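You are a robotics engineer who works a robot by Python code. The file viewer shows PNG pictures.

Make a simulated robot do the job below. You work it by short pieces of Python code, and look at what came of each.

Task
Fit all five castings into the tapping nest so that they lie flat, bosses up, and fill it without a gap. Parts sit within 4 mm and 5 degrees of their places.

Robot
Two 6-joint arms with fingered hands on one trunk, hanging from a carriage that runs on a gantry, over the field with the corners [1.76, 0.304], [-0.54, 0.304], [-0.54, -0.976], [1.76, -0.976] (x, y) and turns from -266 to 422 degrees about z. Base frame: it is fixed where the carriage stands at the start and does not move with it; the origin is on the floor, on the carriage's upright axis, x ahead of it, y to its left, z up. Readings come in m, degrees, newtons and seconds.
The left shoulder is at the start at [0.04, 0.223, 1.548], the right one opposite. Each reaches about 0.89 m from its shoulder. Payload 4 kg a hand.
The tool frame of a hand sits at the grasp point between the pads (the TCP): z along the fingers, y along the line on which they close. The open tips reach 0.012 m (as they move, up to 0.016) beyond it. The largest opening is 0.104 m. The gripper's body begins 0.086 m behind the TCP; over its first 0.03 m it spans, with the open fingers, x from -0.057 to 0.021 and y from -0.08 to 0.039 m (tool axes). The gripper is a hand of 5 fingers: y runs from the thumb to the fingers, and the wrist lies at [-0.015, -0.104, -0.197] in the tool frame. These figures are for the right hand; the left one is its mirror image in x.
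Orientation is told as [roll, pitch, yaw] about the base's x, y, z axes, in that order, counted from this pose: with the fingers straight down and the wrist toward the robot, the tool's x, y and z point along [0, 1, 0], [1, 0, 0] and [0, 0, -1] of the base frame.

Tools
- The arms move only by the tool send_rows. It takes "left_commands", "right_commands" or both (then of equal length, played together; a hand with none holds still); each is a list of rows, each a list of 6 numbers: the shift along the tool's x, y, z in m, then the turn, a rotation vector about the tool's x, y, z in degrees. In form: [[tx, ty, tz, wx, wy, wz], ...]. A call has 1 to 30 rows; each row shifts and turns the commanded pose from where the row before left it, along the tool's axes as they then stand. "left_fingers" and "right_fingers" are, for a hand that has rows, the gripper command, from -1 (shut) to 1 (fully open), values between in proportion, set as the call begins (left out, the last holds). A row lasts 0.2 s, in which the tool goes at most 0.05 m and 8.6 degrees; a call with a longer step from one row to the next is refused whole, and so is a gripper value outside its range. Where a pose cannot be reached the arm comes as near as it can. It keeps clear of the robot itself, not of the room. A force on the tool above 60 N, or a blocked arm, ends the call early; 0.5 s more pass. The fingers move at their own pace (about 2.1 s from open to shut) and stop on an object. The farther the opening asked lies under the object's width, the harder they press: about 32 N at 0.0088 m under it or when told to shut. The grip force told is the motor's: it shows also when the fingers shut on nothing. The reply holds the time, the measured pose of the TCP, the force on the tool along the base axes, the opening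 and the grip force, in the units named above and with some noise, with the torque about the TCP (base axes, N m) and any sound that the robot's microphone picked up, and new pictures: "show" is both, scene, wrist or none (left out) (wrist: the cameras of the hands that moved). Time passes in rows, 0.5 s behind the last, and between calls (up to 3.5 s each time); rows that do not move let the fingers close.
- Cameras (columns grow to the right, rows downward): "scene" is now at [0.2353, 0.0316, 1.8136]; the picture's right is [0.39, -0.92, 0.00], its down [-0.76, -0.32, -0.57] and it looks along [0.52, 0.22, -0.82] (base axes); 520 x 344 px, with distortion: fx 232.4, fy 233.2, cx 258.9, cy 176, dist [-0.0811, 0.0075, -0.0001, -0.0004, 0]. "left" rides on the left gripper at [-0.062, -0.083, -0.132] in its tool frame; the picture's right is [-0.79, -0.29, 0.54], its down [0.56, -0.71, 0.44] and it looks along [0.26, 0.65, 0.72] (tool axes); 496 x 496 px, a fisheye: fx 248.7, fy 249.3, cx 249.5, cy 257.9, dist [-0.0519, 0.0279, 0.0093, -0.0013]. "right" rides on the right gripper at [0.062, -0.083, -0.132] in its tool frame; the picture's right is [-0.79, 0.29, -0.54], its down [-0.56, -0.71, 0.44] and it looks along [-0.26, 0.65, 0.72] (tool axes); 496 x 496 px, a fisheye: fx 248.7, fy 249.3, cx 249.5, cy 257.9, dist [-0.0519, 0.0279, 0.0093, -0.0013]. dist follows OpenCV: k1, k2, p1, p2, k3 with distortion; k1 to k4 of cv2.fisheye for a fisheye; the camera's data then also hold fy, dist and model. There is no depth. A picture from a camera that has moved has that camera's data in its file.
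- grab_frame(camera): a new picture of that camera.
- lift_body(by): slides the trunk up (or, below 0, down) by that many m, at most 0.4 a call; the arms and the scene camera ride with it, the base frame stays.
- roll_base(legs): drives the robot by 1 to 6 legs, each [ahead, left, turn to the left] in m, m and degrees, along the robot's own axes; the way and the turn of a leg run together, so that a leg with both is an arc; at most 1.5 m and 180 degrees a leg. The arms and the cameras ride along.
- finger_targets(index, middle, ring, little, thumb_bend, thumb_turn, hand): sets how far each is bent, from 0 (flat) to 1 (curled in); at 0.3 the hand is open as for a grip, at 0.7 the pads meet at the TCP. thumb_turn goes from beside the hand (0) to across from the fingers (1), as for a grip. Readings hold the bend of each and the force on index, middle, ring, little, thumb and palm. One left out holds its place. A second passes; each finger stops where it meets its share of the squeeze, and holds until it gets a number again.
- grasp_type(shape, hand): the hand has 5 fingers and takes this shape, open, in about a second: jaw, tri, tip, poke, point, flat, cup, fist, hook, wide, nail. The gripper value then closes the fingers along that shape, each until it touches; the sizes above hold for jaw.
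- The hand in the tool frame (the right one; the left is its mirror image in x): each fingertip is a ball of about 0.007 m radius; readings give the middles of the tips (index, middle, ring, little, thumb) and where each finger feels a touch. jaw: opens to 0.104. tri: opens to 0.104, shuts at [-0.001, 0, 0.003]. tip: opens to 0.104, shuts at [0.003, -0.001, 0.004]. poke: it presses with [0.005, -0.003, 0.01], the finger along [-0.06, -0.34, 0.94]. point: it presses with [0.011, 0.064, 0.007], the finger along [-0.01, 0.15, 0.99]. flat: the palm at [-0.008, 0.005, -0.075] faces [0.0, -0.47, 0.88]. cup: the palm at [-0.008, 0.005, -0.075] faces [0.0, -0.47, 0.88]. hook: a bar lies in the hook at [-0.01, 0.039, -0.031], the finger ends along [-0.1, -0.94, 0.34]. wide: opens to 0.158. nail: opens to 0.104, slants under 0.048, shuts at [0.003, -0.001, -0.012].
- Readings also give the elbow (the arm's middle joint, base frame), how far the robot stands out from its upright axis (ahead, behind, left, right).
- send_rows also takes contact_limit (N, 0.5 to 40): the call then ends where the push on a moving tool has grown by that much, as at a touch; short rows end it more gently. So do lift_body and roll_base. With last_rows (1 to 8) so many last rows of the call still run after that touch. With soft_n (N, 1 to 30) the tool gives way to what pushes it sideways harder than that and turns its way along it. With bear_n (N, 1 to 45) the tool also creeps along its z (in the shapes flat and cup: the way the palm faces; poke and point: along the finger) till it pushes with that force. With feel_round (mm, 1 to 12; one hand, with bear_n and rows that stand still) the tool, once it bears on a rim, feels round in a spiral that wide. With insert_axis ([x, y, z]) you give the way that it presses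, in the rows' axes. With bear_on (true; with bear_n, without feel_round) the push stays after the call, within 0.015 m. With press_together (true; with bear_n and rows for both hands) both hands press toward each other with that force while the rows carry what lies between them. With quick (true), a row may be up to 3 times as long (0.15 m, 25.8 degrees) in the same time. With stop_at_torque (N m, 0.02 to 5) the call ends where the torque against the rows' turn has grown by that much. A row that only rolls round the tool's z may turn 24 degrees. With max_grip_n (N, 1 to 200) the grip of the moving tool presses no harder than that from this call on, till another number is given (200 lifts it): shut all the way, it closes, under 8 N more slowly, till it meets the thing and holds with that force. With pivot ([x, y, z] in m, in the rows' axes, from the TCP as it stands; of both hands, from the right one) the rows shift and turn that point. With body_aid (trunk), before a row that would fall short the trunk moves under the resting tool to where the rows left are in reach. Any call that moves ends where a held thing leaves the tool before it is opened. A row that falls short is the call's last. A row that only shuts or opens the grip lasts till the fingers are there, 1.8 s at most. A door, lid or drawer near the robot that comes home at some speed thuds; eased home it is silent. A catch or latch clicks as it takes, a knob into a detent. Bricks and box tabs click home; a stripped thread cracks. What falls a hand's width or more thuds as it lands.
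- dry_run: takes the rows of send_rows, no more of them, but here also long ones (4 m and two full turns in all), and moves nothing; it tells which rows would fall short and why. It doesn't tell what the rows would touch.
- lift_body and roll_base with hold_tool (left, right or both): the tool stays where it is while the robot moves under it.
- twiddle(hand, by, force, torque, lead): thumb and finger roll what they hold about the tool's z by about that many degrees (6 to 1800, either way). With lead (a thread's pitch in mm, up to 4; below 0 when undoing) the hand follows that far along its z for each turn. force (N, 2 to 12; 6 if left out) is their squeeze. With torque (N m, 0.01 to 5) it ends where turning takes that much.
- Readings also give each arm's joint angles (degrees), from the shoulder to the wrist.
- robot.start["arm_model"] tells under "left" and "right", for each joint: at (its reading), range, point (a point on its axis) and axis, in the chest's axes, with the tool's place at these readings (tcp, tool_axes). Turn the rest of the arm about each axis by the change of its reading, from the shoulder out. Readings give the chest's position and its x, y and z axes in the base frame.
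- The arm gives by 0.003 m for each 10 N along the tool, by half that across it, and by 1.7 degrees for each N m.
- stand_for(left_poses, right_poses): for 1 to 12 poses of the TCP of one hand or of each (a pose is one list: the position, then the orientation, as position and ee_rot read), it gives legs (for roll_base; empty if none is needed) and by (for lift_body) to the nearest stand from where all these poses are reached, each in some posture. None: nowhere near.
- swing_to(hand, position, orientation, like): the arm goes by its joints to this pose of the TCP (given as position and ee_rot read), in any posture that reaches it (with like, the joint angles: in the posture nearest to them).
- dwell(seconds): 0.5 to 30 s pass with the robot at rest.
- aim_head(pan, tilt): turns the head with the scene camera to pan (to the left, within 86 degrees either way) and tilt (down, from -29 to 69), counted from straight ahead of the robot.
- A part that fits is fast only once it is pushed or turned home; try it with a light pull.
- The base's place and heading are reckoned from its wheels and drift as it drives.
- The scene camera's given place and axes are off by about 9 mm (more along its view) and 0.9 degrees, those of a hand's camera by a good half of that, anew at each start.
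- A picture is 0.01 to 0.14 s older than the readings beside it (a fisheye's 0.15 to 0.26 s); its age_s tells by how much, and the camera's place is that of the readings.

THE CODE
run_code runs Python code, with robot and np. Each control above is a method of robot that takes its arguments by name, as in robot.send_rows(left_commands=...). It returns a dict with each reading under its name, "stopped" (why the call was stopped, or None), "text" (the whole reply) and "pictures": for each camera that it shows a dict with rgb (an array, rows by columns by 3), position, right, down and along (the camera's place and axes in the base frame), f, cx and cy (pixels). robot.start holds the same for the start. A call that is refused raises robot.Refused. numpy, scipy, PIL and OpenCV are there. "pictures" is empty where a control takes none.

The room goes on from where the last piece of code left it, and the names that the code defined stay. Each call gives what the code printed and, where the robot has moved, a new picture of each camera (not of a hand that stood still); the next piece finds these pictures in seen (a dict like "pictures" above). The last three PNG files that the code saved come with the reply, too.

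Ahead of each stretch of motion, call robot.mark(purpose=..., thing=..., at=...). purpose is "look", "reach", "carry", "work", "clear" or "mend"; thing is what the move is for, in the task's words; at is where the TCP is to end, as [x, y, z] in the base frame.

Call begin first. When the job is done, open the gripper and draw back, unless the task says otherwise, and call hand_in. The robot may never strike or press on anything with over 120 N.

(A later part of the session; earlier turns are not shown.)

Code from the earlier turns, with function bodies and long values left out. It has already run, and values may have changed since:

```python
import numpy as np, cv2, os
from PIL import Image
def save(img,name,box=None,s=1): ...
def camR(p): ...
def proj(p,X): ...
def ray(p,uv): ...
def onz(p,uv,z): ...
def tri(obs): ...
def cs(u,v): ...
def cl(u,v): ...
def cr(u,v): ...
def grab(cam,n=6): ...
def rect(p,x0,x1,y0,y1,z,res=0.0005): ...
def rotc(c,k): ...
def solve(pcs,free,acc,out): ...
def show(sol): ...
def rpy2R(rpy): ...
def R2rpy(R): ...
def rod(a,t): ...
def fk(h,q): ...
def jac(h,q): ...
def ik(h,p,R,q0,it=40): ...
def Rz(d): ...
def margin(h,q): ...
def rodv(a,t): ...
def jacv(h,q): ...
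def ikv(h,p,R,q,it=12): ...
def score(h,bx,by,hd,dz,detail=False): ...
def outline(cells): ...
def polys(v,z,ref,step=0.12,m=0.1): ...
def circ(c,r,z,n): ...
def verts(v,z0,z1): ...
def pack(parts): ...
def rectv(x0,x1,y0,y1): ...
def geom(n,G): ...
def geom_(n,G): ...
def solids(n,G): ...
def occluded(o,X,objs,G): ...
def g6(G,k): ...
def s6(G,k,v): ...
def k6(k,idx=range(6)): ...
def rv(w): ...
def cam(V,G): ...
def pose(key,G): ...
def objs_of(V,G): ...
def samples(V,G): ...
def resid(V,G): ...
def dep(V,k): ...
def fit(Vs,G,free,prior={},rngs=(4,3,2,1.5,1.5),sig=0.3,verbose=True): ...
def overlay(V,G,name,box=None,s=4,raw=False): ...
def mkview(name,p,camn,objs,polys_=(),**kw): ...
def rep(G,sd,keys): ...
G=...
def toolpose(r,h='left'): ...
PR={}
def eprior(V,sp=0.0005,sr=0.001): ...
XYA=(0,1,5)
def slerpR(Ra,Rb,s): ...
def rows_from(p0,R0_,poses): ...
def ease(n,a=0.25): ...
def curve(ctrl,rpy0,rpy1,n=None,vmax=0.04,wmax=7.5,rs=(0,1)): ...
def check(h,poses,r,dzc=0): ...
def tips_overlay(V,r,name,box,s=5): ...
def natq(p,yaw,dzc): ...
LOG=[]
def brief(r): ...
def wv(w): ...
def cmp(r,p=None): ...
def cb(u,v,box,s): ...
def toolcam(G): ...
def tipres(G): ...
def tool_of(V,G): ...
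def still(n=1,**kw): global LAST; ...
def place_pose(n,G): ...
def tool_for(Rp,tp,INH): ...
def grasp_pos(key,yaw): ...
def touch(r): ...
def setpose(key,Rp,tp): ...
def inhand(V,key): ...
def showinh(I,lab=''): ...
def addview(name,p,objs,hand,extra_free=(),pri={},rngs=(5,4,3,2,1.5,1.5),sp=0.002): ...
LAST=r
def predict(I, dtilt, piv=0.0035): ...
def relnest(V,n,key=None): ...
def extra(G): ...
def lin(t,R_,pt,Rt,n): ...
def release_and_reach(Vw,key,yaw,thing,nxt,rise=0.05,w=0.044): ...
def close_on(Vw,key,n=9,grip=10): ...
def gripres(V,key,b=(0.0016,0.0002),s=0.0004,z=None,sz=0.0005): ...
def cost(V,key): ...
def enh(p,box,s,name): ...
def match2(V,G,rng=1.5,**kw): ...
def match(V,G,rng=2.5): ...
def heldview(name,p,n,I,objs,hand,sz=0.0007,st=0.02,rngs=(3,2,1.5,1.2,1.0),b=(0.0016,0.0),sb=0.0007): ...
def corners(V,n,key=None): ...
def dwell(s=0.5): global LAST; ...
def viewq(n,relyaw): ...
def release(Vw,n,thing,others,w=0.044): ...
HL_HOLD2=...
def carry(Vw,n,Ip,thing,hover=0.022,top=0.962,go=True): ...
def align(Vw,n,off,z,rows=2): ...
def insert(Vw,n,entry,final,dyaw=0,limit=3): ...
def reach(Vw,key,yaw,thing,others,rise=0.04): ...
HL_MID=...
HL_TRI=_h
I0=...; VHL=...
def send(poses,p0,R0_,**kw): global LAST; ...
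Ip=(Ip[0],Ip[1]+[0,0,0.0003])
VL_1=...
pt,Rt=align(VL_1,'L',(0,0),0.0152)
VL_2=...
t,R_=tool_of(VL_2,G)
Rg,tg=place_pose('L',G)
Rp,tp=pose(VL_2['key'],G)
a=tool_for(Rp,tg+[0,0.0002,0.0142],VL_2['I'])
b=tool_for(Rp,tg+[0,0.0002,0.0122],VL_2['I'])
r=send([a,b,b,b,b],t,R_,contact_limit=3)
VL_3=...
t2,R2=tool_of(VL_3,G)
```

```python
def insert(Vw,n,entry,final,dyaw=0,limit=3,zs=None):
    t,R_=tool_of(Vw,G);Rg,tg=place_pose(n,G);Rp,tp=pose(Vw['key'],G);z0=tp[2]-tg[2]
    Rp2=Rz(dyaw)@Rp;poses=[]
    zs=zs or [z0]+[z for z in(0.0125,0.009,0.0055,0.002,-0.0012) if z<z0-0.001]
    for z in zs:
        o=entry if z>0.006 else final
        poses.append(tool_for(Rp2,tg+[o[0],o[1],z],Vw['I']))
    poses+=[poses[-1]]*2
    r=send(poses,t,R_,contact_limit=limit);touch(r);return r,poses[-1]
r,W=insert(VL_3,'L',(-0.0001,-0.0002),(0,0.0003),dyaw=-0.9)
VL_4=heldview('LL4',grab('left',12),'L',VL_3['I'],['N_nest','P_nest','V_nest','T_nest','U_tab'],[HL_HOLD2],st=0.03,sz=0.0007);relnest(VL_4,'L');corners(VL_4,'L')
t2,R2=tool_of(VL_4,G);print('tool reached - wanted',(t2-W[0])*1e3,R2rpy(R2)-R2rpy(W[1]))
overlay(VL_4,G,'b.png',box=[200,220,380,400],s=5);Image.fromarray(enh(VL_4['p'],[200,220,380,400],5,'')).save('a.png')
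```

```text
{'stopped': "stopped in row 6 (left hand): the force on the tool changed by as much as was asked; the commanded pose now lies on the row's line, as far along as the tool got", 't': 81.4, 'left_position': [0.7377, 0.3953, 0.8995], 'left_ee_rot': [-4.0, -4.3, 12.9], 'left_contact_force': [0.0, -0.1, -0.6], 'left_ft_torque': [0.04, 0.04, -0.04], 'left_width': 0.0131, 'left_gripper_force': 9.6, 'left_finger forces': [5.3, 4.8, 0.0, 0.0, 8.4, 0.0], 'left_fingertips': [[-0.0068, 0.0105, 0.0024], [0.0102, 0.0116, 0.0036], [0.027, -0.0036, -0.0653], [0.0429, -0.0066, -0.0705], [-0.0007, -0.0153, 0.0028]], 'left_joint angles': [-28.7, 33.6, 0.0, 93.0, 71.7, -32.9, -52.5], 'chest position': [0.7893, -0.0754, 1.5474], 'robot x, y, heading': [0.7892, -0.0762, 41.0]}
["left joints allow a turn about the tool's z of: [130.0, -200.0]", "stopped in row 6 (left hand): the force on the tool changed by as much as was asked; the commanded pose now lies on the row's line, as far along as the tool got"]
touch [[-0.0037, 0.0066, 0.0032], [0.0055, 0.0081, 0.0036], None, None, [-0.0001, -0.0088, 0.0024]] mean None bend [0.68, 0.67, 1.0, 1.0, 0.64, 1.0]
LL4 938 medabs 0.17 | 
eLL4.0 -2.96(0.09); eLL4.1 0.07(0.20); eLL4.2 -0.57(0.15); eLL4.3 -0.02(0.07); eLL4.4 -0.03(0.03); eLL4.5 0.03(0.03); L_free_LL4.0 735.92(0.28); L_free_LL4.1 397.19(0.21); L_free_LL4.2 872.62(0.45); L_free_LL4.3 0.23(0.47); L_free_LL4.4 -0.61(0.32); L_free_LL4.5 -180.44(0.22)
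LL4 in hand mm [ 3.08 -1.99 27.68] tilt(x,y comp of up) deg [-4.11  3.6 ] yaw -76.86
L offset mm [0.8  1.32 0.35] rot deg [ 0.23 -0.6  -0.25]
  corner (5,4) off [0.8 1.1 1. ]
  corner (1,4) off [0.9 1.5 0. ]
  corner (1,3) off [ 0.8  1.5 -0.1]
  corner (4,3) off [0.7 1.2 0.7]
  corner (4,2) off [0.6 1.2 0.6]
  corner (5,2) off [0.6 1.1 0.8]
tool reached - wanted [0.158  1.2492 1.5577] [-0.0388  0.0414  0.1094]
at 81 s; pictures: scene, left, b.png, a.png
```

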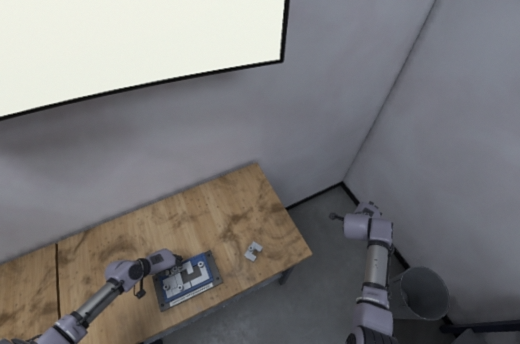

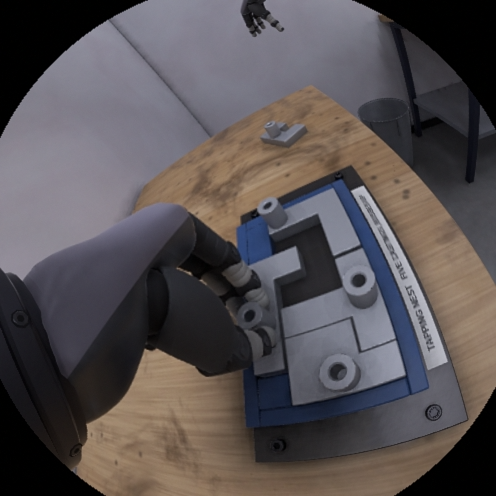

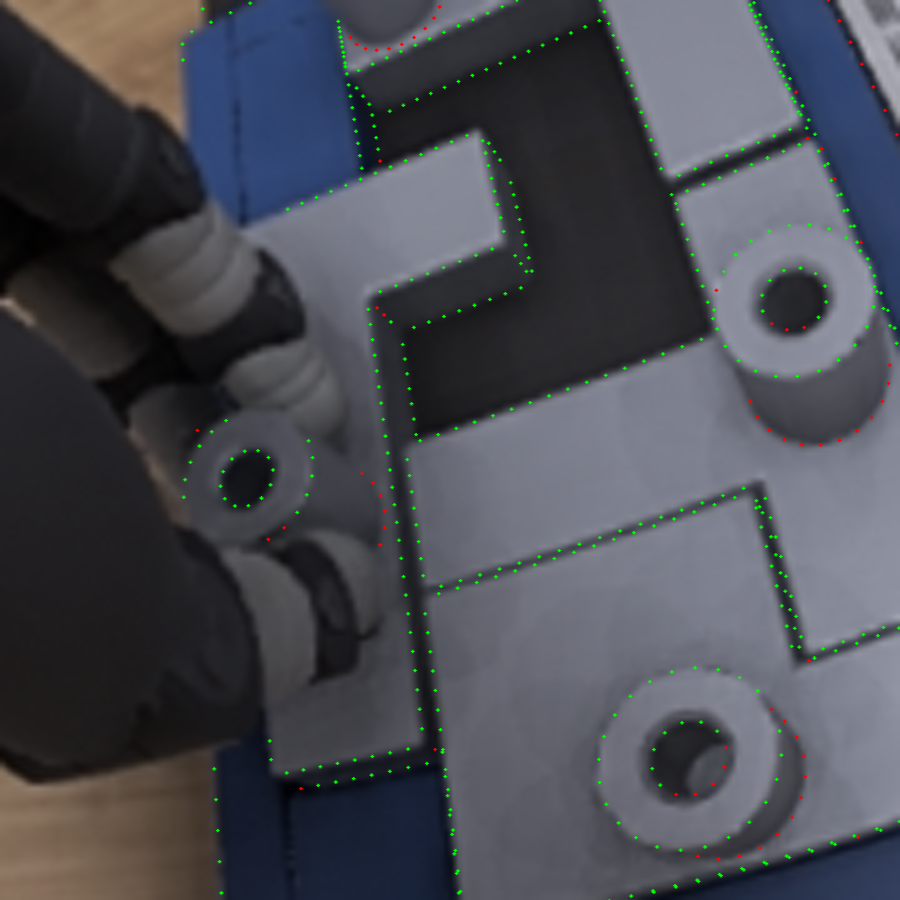

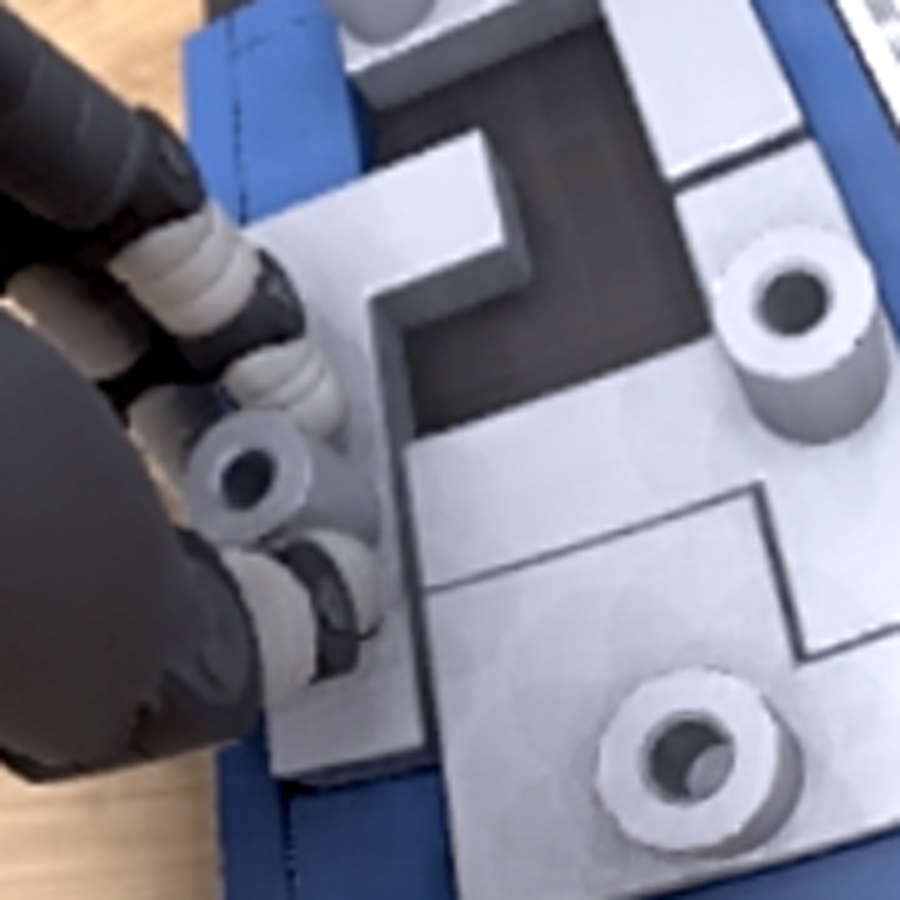

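```python
Rp,tp=pose(VL_4['key'],G);s6(G,'L_nest',[tp[0],tp[1],0,0,0,G[VL_4['key']+'.5']])
_h=HL_TRI;HL_TRI=HL_MID
x0=G['L_nest.0'];VRL,r=release(VL_4,'L','L-shaped casting',['N_nest','U_tab','P_nest','V_nest','T_nest'],w=0.032)
HL_TRI=_h
sd=fit([VRL],G,VRL['e']+[a for n in 'PVTL' for a in k6(n+'_nest',XYA)],{**PR,**{k:(0,.003) for k in VRL['e'][:3]}},rngs=(1.5,1.2,1.0))
for n in 'PVTL':relnest(VRL,n,n+'_nest')
overlay(VRL,G,'b.png',box=[220,180,460,460],s=4)
if r['stopped'] is None and abs(G['L_nest.0']-x0)<0.002:
    VGU,r=reach(VRL,'U_tab',0,'U-shaped casting',[])
    overlay(VGU,G,'a.png',box=[170,210,410,450],s=4)
```

```text
{'stopped': None, 't': 84.0, 'left_position': [0.7368, 0.395, 0.9305], 'left_ee_rot': [-4.0, -4.3, 12.9], 'left_contact_force': [0.7, -0.6, 0.8], 'left_ft_torque': [0.02, -0.04, 0.04], 'left_width': 0.0339, 'left_gripper_force': 0.0, 'left_finger forces': [0.1, 0.0, 0.0, 0.1, 0.0, 0.0], 'left_fingertips': [[-0.0084, 0.023, 0.0042], [0.0099, 0.0228, 0.0044], [0.0259, -0.0072, -0.0553], [0.0418, -0.0092, -0.0623], [0.0003, -0.0238, 0.0029]], 'left_joint angles': [-32.8, 37.3, 0.0, 99.8, 68.3, -31.5, -44.5], 'chest position': [0.7893, -0.0754, 1.5474], 'robot x, y, heading': [0.7892, -0.0762, 41.0]}
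["left joints allow a turn about the tool's z of: [140.0, -200.0]"]
touch None mean [0.34, -0.53, 0.6] bend [0.58, 0.58, 0.95, 0.96, 0.56, 1.0]
RL 1006 medabs 0.16 | 
eRL.0 -2.96(0.11); eRL.1 -0.49(0.18); eRL.2 -0.52(0.16); eRL.3 -0.04(0.05); eRL.4 -0.06(0.03); eRL.5 0.07(0.03); L_nest.0 736.25(0.14); L_nest.1 397.35(0.10); L_nest.5 -180.39(0.18)
L offset mm [1.14 1.49 0.  ] rot deg [ 0.    0.   -0.21]
RL 1016 medabs 0.13 | 
P offset mm [-0.77  0.07  0.  ] rot deg [0.   0.   0.08]
V offset mm [ 1.55 -0.12  0.  ] rot deg [ 0.    0.   -0.03]
T offset mm [-1.15 -0.29  0.  ] rot deg [ 0.    0.   -0.08]
L offset mm [1.59 1.56 0.  ] rot deg [ 0.    0.   -0.27]
left n 16 ok True min margin 17.5 sv 0.056 maxstep 7.5 end q [  5.  -5.  73.  24. -52. -52.]
{'stopped': None, 't': 87.3, 'left_position': [1.0365, 0.346, 0.8933], 'left_ee_rot': [0.3, -0.2, -0.1], 'left_contact_force': [0.4, -0.1, 0.3], 'left_ft_torque': [-0.03, 0.0, -0.02], 'left_width': 0.0446, 'left_gripper_force': 0.0, 'left_finger forces': [0.0, 0.1, 0.0, 0.0, 0.0, 0.0], 'left_fingertips': [[-0.0086, 0.0293, 0.0034], [0.0101, 0.0288, 0.004], [0.0259, -0.0072, -0.0553], [0.0418, -0.0092, -0.0623], [0.0001, -0.0303, 0.003]], 'left_joint angles': [5.4, -5.5, 0.0, 73.1, 23.5, -51.9, -52.4], 'chest position': [0.7893, -0.0754, 1.5474], 'robot x, y, heading': [0.7892, -0.0762, 41.0]}
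["left joints allow a turn about the tool's z of: [70.0, -20.0]"]
touch None mean [0.47, 0.03, -0.07] bend [0.53, 0.53, 0.95, 0.96, 0.53, 1.0]
GU 136 medabs 0.20 | 
eGU.0 -1.98(0.25); eGU.1 -0.53(0.22); eGU.2 -1.08(0.44); eGU.3 -0.01(0.06); eGU.4 0.01(0.06); eGU.5 0.01(0.06)
tool reached - wanted [1.7965 0.8053 2.2336] boss in tool [ 0.0005 -0.0017  0.0312]
at 87 s; pictures: scene, left, b.png, a.png
```

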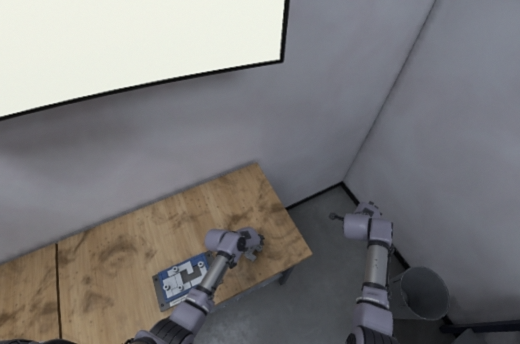

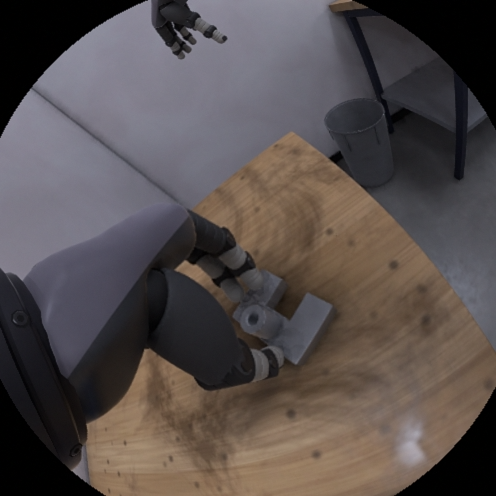

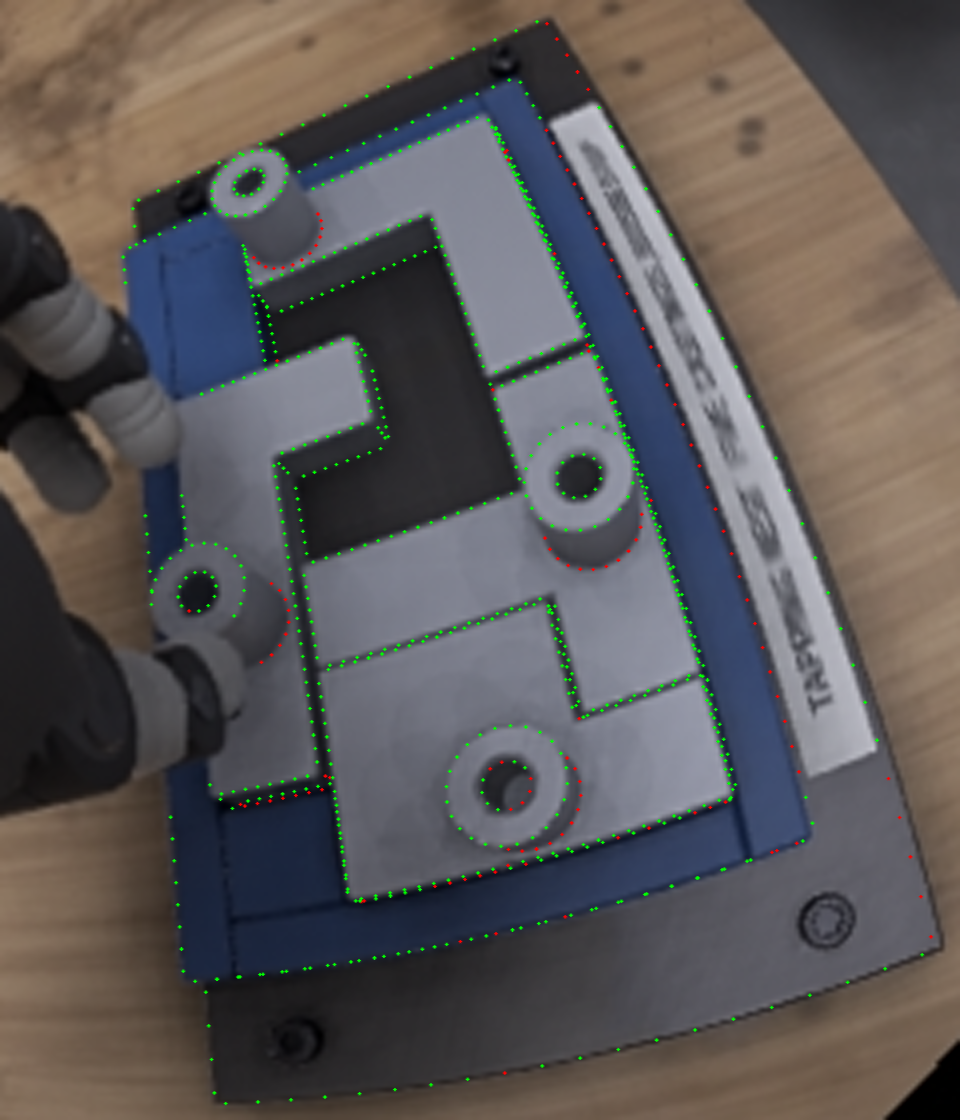

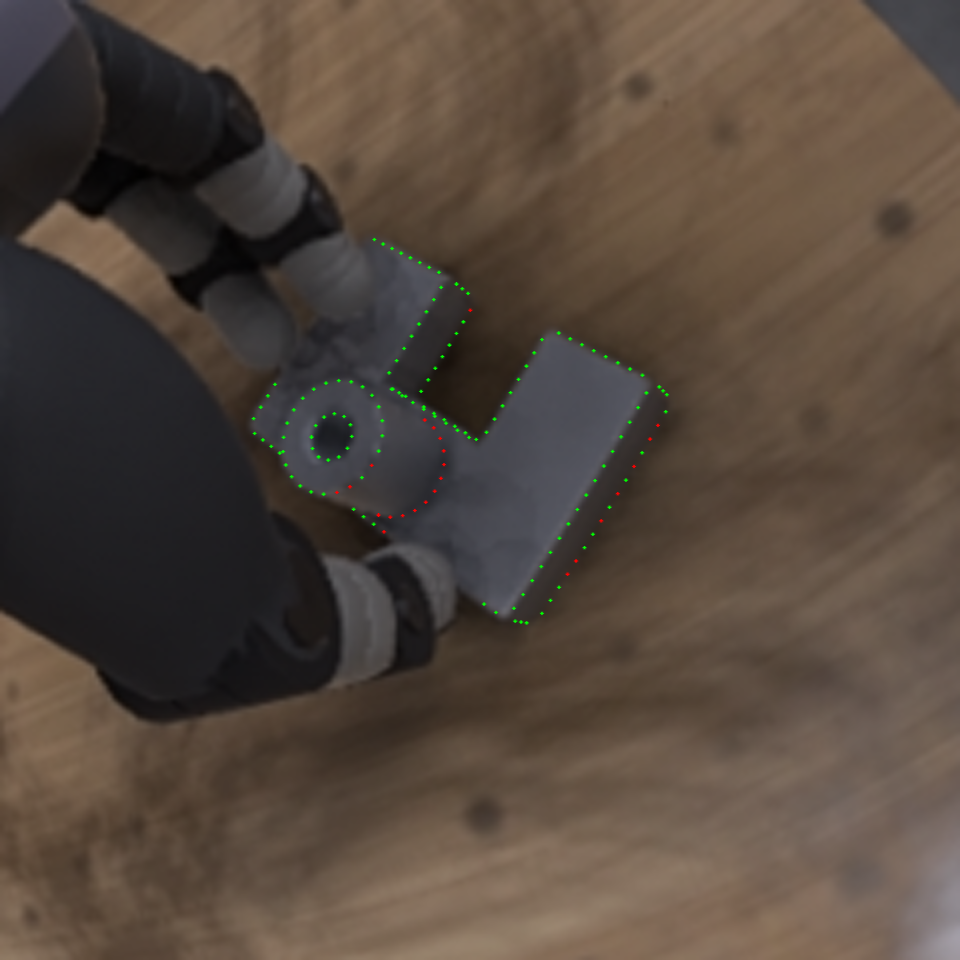

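```python
r=close_on(VGU,'U_tab',n=10)
s6(G,'U_tab_h',g6(G,'U_tab'))
p=grab('left',12);VHU=mkview('HU',p,'cl',['U_tab_h'],[HL_HOLD2]);VHU['e']=eprior(VHU,0.001,0.0015);s6(G,'eHU',g6(G,'eGU'))
sd=fit([VHU],G,VHU['e'][:3]+['U_tab_h.5'],{**PR,**{k:(G[k],.002) for k in VHU['e'][:3]}},rngs=(5,4,3,2,1.5,1.2));rep(G,sd,VHU['e'][:3]+['U_tab_h.5'])
I0=inhand(VHU,'U_tab_h');showinh(I0)
overlay(VHU,G,'a.png',box=[200,240,360,400],s=6)
OBST=['P_nest','V_nest','T_nest','L_nest']
Ip=predict(I0,(-3,1.5));Ip=(Ip[0],Ip[1]+[0,0,0.0003])
carry(VHU,'U',Ip,'',go=False)
```

```text
shift [-0.9463 -1.8751  3.7318]
{'stopped': None, 't': 89.8, 'left_position': [1.0364, 0.344, 0.8885], 'left_ee_rot': [0.2, -0.2, -0.1], 'left_contact_force': [0.4, 0.4, 0.4], 'left_ft_torque': [0.0, -0.04, -0.02], 'left_width': 0.0136, 'left_gripper_force': 7.2, 'left_finger forces': [2.7, 2.5, 0.1, 0.0, 5.1, 0.0], 'left_fingertips': [[-0.0061, 0.0101, 0.0031], [0.0101, 0.0127, 0.0024], [0.0267, -0.0067, -0.0601], [0.0429, -0.0102, -0.0665], [0.0, -0.0154, 0.0028]], 'left_joint angles': [5.1, -5.5, 0.0, 72.7, 23.8, -51.3, -52.8], 'chest position': [0.7893, -0.0754, 1.5474], 'robot x, y, heading': [0.7892, -0.0762, 41.0]}
["left joints allow a turn about the tool's z of: [70.0, -20.0]"]
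touch [[-0.0029, 0.0055, 0.0037], [0.0088, 0.0078, 0.0022], None, None, [0.0005, -0.0085, 0.0039]] mean [-0.04, -0.21, 0.08] bend [0.69, 0.65, 0.98, 0.99, 0.64, 1.0]
HU 110 medabs 0.16 | 
eHU.0 -1.32(0.24); eHU.1 -2.76(0.15); eHU.2 -0.35(0.47); U_tab_h.5 31.45(0.22)
 in hand mm [ 3.83 -0.44 27.51] tilt(x,y comp of up) deg [0.28 0.14] yaw 58.47
left n 29 ok True min margin 6.8 sv 0.084 maxstep 10.7 end q [-13.  -9.  84. -46. -84. 118.]
least clearance (np.float64(0.004036920156676796), 'V_nest', 23)
at 90 s; pictures: scene, left, a.png
```

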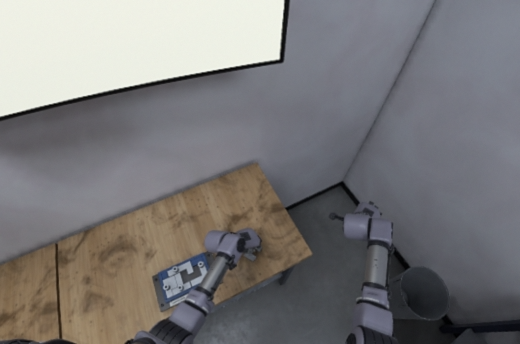

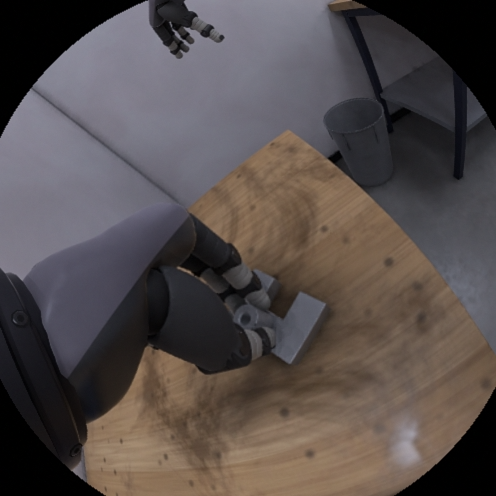

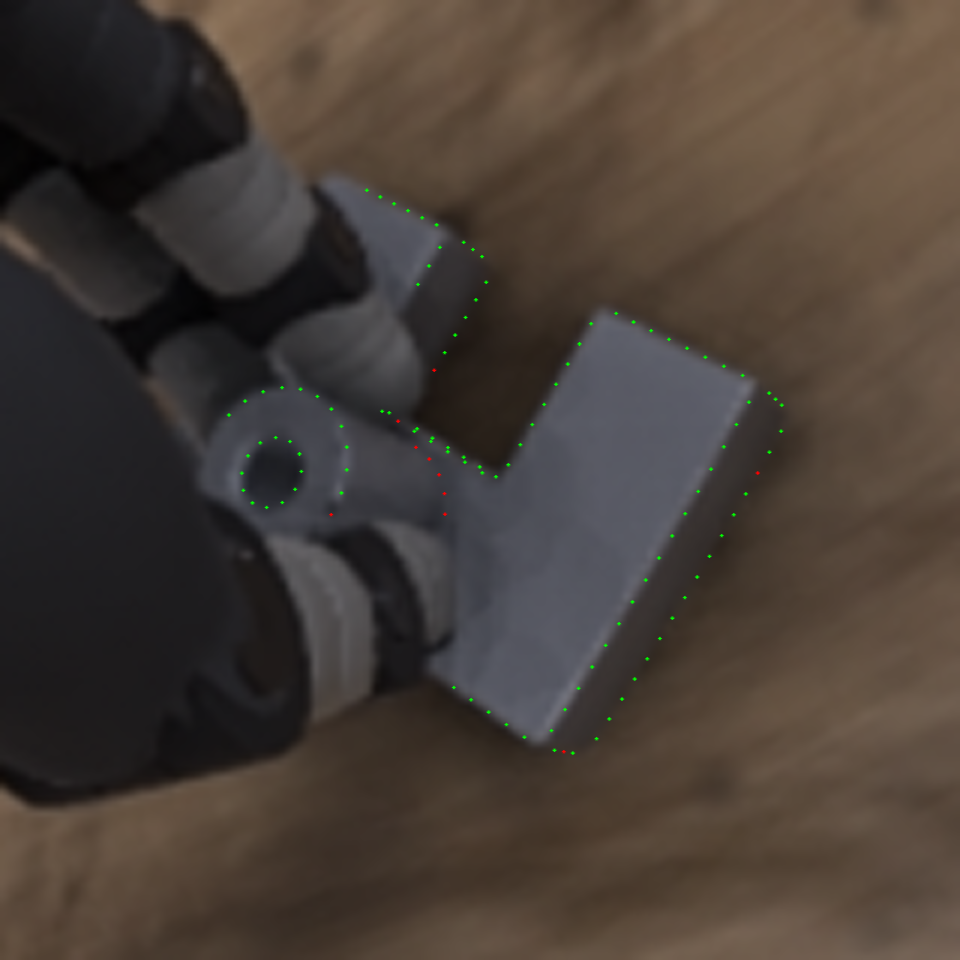

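```python
t,R_=tool_of(VHU,G);p1=t+R_@np.array([0.0018,-0.0003,0])
robot.mark(purpose='mend',thing='grip on the U-shaped casting',at=p1.tolist())
r=send([(t,R_)]+[(p1,R_)]*4,t,R_,left_fingers=wv(0.024));touch(r)
p=grab('left',12);VGU2=mkview('GU2',p,'cl',['U_tab_h'],[HL_MID]);VGU2['e']=eprior(VGU2,0.001,0.0015);s6(G,'eGU2',g6(G,'eHU'))
sd=fit([VGU2],G,VGU2['e'][:3]+['U_tab_h.5'],{**PR,**{k:(G[k],.002) for k in VGU2['e'][:3]}},rngs=(6,5,4,3,2,1.5,1.2));showinh(inhand(VGU2,'U_tab_h'))
overlay(VGU2,G,'a.png',box=[200,240,360,400],s=6)
```

```text
{'stopped': None, 't': 91.7, 'left_position': [1.0352, 0.3451, 0.889], 'left_ee_rot': [0.2, -0.2, -0.1], 'left_contact_force': [-0.1, 0.1, -0.4], 'left_ft_torque': [0.02, 0.0, -0.01], 'left_width': 0.0249, 'left_gripper_force': 0.0, 'left_finger forces': [0.0, 0.1, 0.1, 0.0, 0.1, 0.1], 'left_fingertips': [[-0.0082, 0.0192, 0.0043], [0.0086, 0.0186, 0.0035], [0.0259, -0.0067, -0.0551], [0.0416, -0.0102, -0.0624], [0.0, -0.0198, 0.0025]], 'left_joint angles': [5.2, -5.2, 0.0, 72.5, 24.0, -51.3, -52.8], 'chest position': [0.7893, -0.0754, 1.5474], 'robot x, y, heading': [0.7892, -0.0762, 41.0]}
["left joints allow a turn about the tool's z of: [70.0, -20.0]"]
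touch None mean [0.11, 0.11, 0.05] bend [0.61, 0.61, 0.95, 0.96, 0.61, 1.0]
GU2 104 medabs 0.16 | 
 in hand mm [ 2.09  0.09 27.75] tilt(x,y comp of up) deg [0.23 0.23] yaw 57.46
at 92 s; pictures: scene, left, a.png
```

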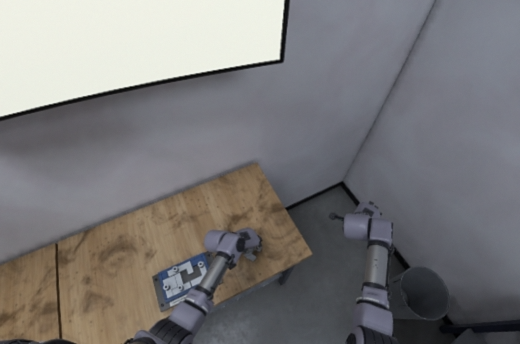

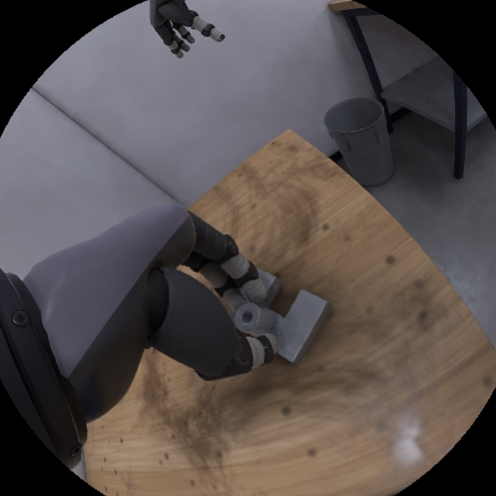

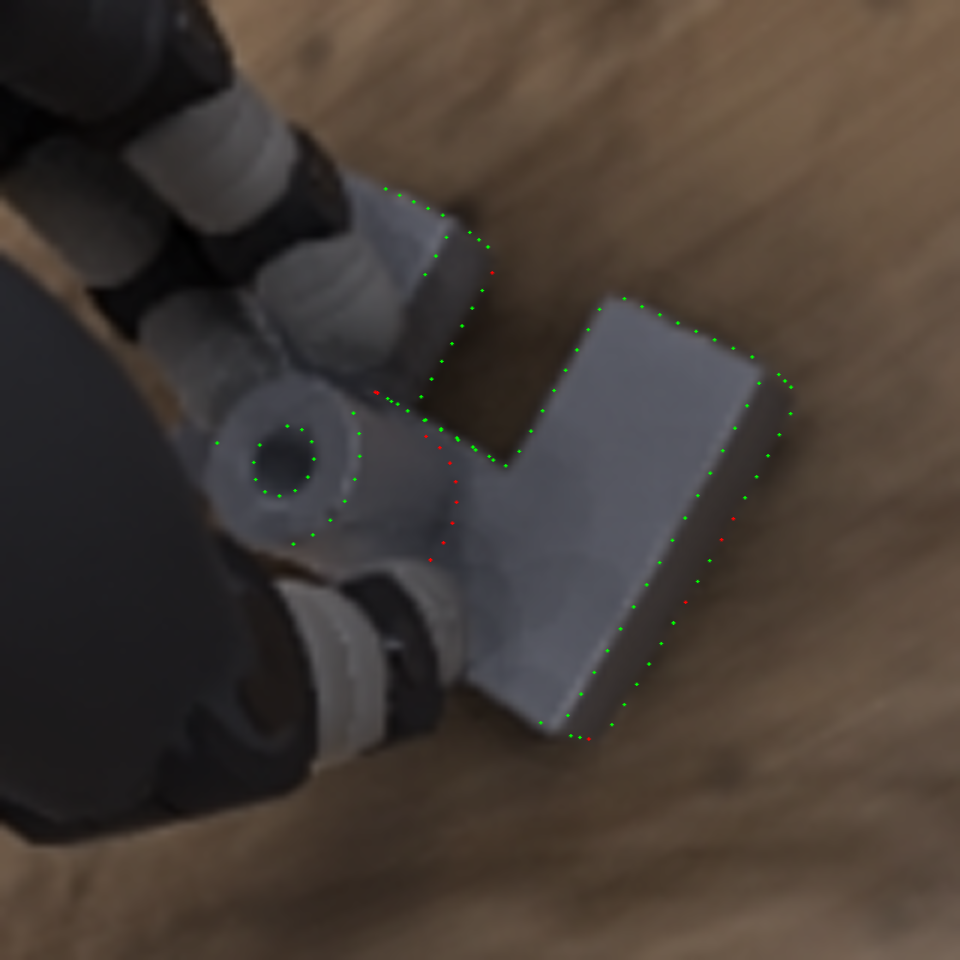

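```python
t,R_=tool_of(VGU2,G);p1=t+R_@np.array([0.0009,0,0.0002])
r=send([(p1,R_)]*9,t,R_,left_fingers=-1,max_grip_n=10);touch(r)
p=grab('left',12);VHU2=mkview('HU2',p,'cl',['U_tab_h'],[HL_HOLD2]);VHU2['e']=eprior(VHU2,0.001,0.0015);s6(G,'eHU2',g6(G,'eGU2'))
sd=fit([VHU2],G,VHU2['e'][:3]+['U_tab_h.5'],{**PR,**{k:(G[k],.002) for k in VHU2['e'][:3]}},rngs=(5,4,3,2,1.5,1.2))
I0=inhand(VHU2,'U_tab_h');showinh(I0)
overlay(VHU2,G,'a.png',box=[200,240,360,400],s=6)
Ip=predict(I0,(-3,1.5));Ip=(Ip[0],Ip[1]+[0,0,0.0003])
t,R_=tool_of(VHU2,G);Rg,tg=place_pose('U',G);pt,Rt=tool_for(Rg,tg+[0,0,0.023],Ip)
def upath(top,dy):
    a=np.array([t[0],t[1],top]);b=np.array([pt[0],pt[1],top]);m=(a+b)/2+[0,dy,0]
    return [(t+[0,0,0.004],R_)]+curve([t+[0,0,0.004],a,a,m,b,b,b,pt],R2rpy(R_),R2rpy(Rt),vmax=0.03,wmax=8.3,rs=(0.04,0.88))
for top,dy in((0.972,0),(0.965,0.1),(0.965,0.16)):
    poses=upath(top,dy);check('left',poses,LAST)
    d=robot.dry_run(left_commands=rows_from(t,R_,poses));print(d['text'])
print(np.array([np.r_[p,R2rpy(R)] for p,R in upath(0.965,0.1)]))
```

```text
{'stopped': None, 't': 94.1, 'left_position': [1.0352, 0.3466, 0.888], 'left_ee_rot': [0.2, -0.2, -0.1], 'left_contact_force': [0.4, 1.1, -0.2], 'left_ft_torque': [0.01, 0.04, 0.02], 'left_width': 0.0123, 'left_gripper_force': 9.9, 'left_finger forces': [4.1, 5.1, 0.0, 0.0, 8.6, 0.1], 'left_fingertips': [[-0.0068, 0.0133, 0.0038], [0.0108, 0.0129, 0.0036], [0.0267, -0.0044, -0.0646], [0.0426, -0.0081, -0.0703], [-0.0005, -0.0139, 0.0032]], 'left_joint angles': [5.4, -5.0, 0.0, 72.1, 24.3, -51.1, -53.0], 'chest position': [0.7893, -0.0754, 1.5474], 'robot x, y, heading': [0.7892, -0.0762, 41.0]}
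["left joints allow a turn about the tool's z of: [70.0, -30.0]"]
touch [[-0.0036, 0.0089, 0.0045], [0.0062, 0.0101, 0.0042], None, None, [0.0006, -0.0085, 0.0024]] mean [-0.09, 0.08, 0.13] bend [0.66, 0.66, 1.0, 1.0, 0.65, 1.0]
HU2 100 medabs 0.15 | 
 in hand mm [ 1.25  1.21 26.57] tilt(x,y comp of up) deg [0.2  0.14] yaw 59.2
left n 26 ok True min margin 6.3 sv 0.084 maxstep 10.5 end q [-13.  -9.  84. -46. -84. 118.]
left hand would fall short: row 8, 9, 10, 11, 12, 13 (row 8: the arm would meet the robot's body; short by 0.016 m and 8.0 degrees; another posture of the arm reaches the last pose; with body_aid the robot looks for a place from which the rows are in reach)
left fingertips at the last pose, as now bent (base frame): [[0.778, 0.362, 0.918], [0.769, 0.348, 0.917], [0.775, 0.32, 0.985], [0.77, 0.305, 0.989], [0.797, 0.342, 0.918]]
left n 26 ok True min margin 10.7 sv 0.087 maxstep 10.6 end q [-13.  -9.  84. -46. -84. 118.]
left hand would fall short: row 11, 12, 13 (row 11: the arm would meet the robot's body; short by 0.009 m and 5.0 degrees; another posture of the arm reaches the last pose; with body_aid the robot looks for a place from which the rows are in reach)
left fingertips at the last pose, as now bent (base frame): [[0.778, 0.362, 0.918], [0.769, 0.348, 0.917], [0.776, 0.32, 0.985], [0.77, 0.305, 0.989], [0.797, 0.342, 0.918]]
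left n 26 ok True min margin 12.9 sv 0.089 maxstep 10.5 end q [-13.  -9.  84. -46. -84. 118.]
every row is in reach
left fingertips at the last pose, as now bent (base frame): [[0.777, 0.362, 0.918], [0.769, 0.348, 0.917], [0.775, 0.32, 0.985], [0.77, 0.305, 0.989], [0.797, 0.342, 0.918]]
[[  1.0341   0.3445   0.8916   0.1954  -0.1377  -0.0507]
 [  1.0341   0.3445   0.8953   0.1954  -0.1377  -0.0507]
 [  1.0339   0.3446   0.9061   0.1834  -0.1437   0.5455]
 [  1.0334   0.345    0.9158   0.0802  -0.1953   5.6802]
 [  1.0309   0.3466   0.9288  -0.0629  -0.2668  12.8045]
 [  1.024    0.3505   0.9408  -0.2177  -0.3441  20.5064]
 [  1.0131   0.3556   0.9488  -0.3724  -0.4214  28.2084]
 [  1.0003   0.3605   0.9537  -0.5272  -0.4987  35.9103]
 [  0.9868   0.3648   0.9569  -0.6819  -0.576   43.6123]
 [  0.9729   0.3684   0.9591  -0.8367  -0.6533  51.3142]
 [  0.9588   0.3712   0.9607  -0.9914  -0.7306  59.0161]
 [  0.9445   0.3733   0.9618  -1.1462  -0.8079  66.7181]
 [  0.9301   0.3748   0.9627  -1.3009  -0.8853  74.42  ]
 [  0.9156   0.3755   0.9633  -1.4557  -0.9626  82.122 ]
 [  0.9011   0.3756   0.9637  -1.6104  -1.0399  89.8239]
 [  0.8866   0.375    0.964   -1.7652  -1.1172  97.5259]
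 [  0.8721   0.3738   0.9641  -1.92    -1.1945 105.2278]
 [  0.8577   0.3718   0.9641  -2.0747  -1.2718 112.9298]
 [  0.8435   0.3692   0.9639  -2.2295  -1.3491 120.6317]
 [  0.8293   0.3658   0.9636  -2.3842  -1.4264 128.3337]
 [  0.8155   0.3617   0.9628  -2.539   -1.5037 136.0356]
 [  0.8019   0.3567   0.9611  -2.6937  -1.5811 143.7376]
 [  0.7882   0.3502   0.9547  -2.8007  -1.6345 149.0607]
 [  0.7847   0.3481   0.937   -2.8007  -1.6345 149.0607]
 [  0.7847   0.348    0.9259  -2.8007  -1.6345 149.0607]
 [  0.7847   0.348    0.9222  -2.8007  -1.6345 149.0607]]
at 94 s; pictures: scene, left, a.png
```

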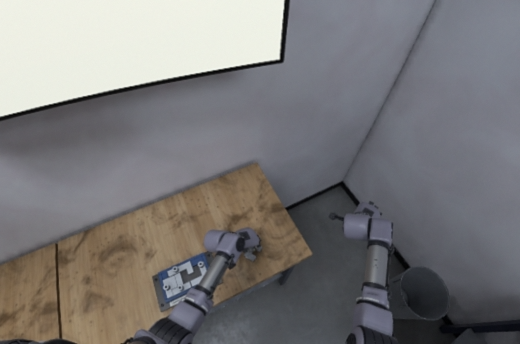

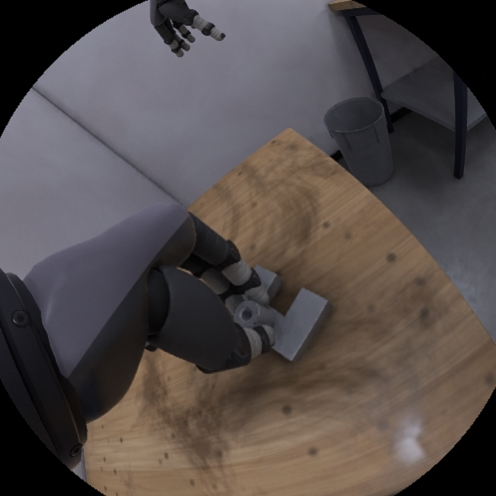

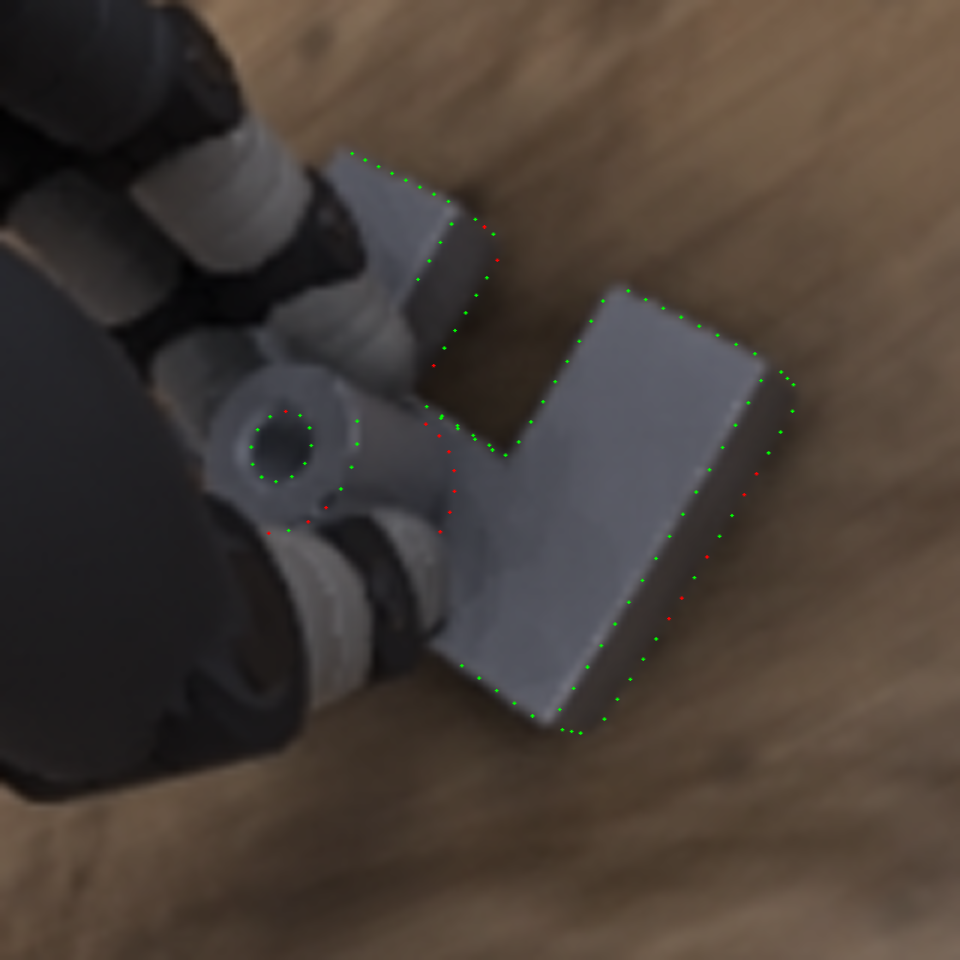

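```python
pt,Rt=tool_for(Rg,tg+[-0.002,0,0.025],Ip)
poses=upath(0.966,0.19);poses+=[poses[-1]]*3
check('left',poses,LAST);d=robot.dry_run(left_commands=rows_from(t,R_,poses));print(d['text'])
if 'every row is in reach' in d['text']:
    robot.mark(purpose='carry',thing='U-shaped casting into the tapping nest',at=(pt+[0.003,0,-0.025]).tolist())
    r=send(poses,t,R_);touch(r)
    NB=['N_nest','P_nest','V_nest','T_nest','L_nest']
    VU1=heldview('U1',grab('left',12),'U',Ip,NB,[HL_HOLD2],st=0.06,sz=0.001,rngs=(5,4,3,2,1.5,1.2,1.0),b=(0.0014,0.001));relnest(VU1,'U');corners(VU1,'U')
    overlay(VU1,G,'b.png',box=[200,240,400,440],s=5);Image.fromarray(enh(VU1['p'],[200,240,400,440],5,'')).save('a.png')
```

```text
left n 29 ok True min margin 13.5 sv 0.090 maxstep 10.5 end q [-14.  -9.  85. -46. -84. 118.]
every row is in reach
left fingertips at the last pose, as now bent (base frame): [[0.776, 0.362, 0.92], [0.767, 0.348, 0.919], [0.774, 0.32, 0.987], [0.768, 0.305, 0.991], [0.795, 0.342, 0.92]]
{'stopped': None, 't': 100.2, 'left_position': [0.7835, 0.3469, 0.922], 'left_ee_rot': [-2.6, -1.3, 149.1], 'left_contact_force': [-0.1, 0.1, -0.9], 'left_ft_torque': [0.0, 0.04, 0.05], 'left_width': 0.0117, 'left_gripper_force': 9.9, 'left_finger forces': [4.9, 5.0, 0.1, 0.1, 8.1, 0.1], 'left_fingertips': [[-0.0068, 0.0133, 0.0038], [0.0108, 0.0129, 0.0036], [0.027, -0.004, -0.0654], [0.0433, -0.007, -0.0706], [-0.0004, -0.013, 0.0029]], 'left_joint angles': [-13.8, -8.8, 0.0, 84.5, -46.0, -84.2, 118.1], 'chest position': [0.7893, -0.0755, 1.5474], 'robot x, y, heading': [0.7892, -0.0762, 41.0]}
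["left joints allow a turn about the tool's z of: [280.0, -60.0]"]
touch [[-0.0038, 0.009, 0.0035], [0.0061, 0.0099, 0.0043], None, None, [0.0013, -0.0082, 0.0028]] mean [-0.1, 0.33, -1.05] bend [0.66, 0.66, 1.0, 1.0, 0.65, 1.0]
U1 471 medabs 0.17 | 
eU1.0 -0.54(0.24); eU1.1 0.85(0.27); eU1.2 -1.63(0.21); eU1.3 -0.04(0.08); eU1.4 0.02(0.08); eU1.5 -0.05(0.05); U_free_U1.0 781.70(0.35); U_free_U1.1 347.57(0.18); U_free_U1.2 895.52(0.55); U_free_U1.3 1.23(0.53); U_free_U1.4 -2.05(0.47); U_free_U1.5 177.74(0.29)
U1 in hand mm [ 1.64  0.17 26.69] tilt(x,y comp of up) deg [-0.63  2.39] yaw 61.21
U offset mm [-1.19 -0.2  23.24] rot deg [ 1.28 -2.02 -2.07]
  corner (6,3) off [ 0.  -1.5 25.3]
  corner (5,3) off [ 0.1 -0.7 24.5]
  corner (5,2) off [-0.8 -0.7 23.9]
  corner (4,2) off [-0.8  0.2 23.1]
  corner (4,3) off [ 0.1  0.2 23.6]
  corner (3,3) off [ 0.1  1.1 22.8]
  corner (3,1) off [-1.6  1.1 21.7]
  corner (6,1) off [-1.6 -1.5 24.2]
at 100 s; pictures: scene, left, b.png, a.png
```

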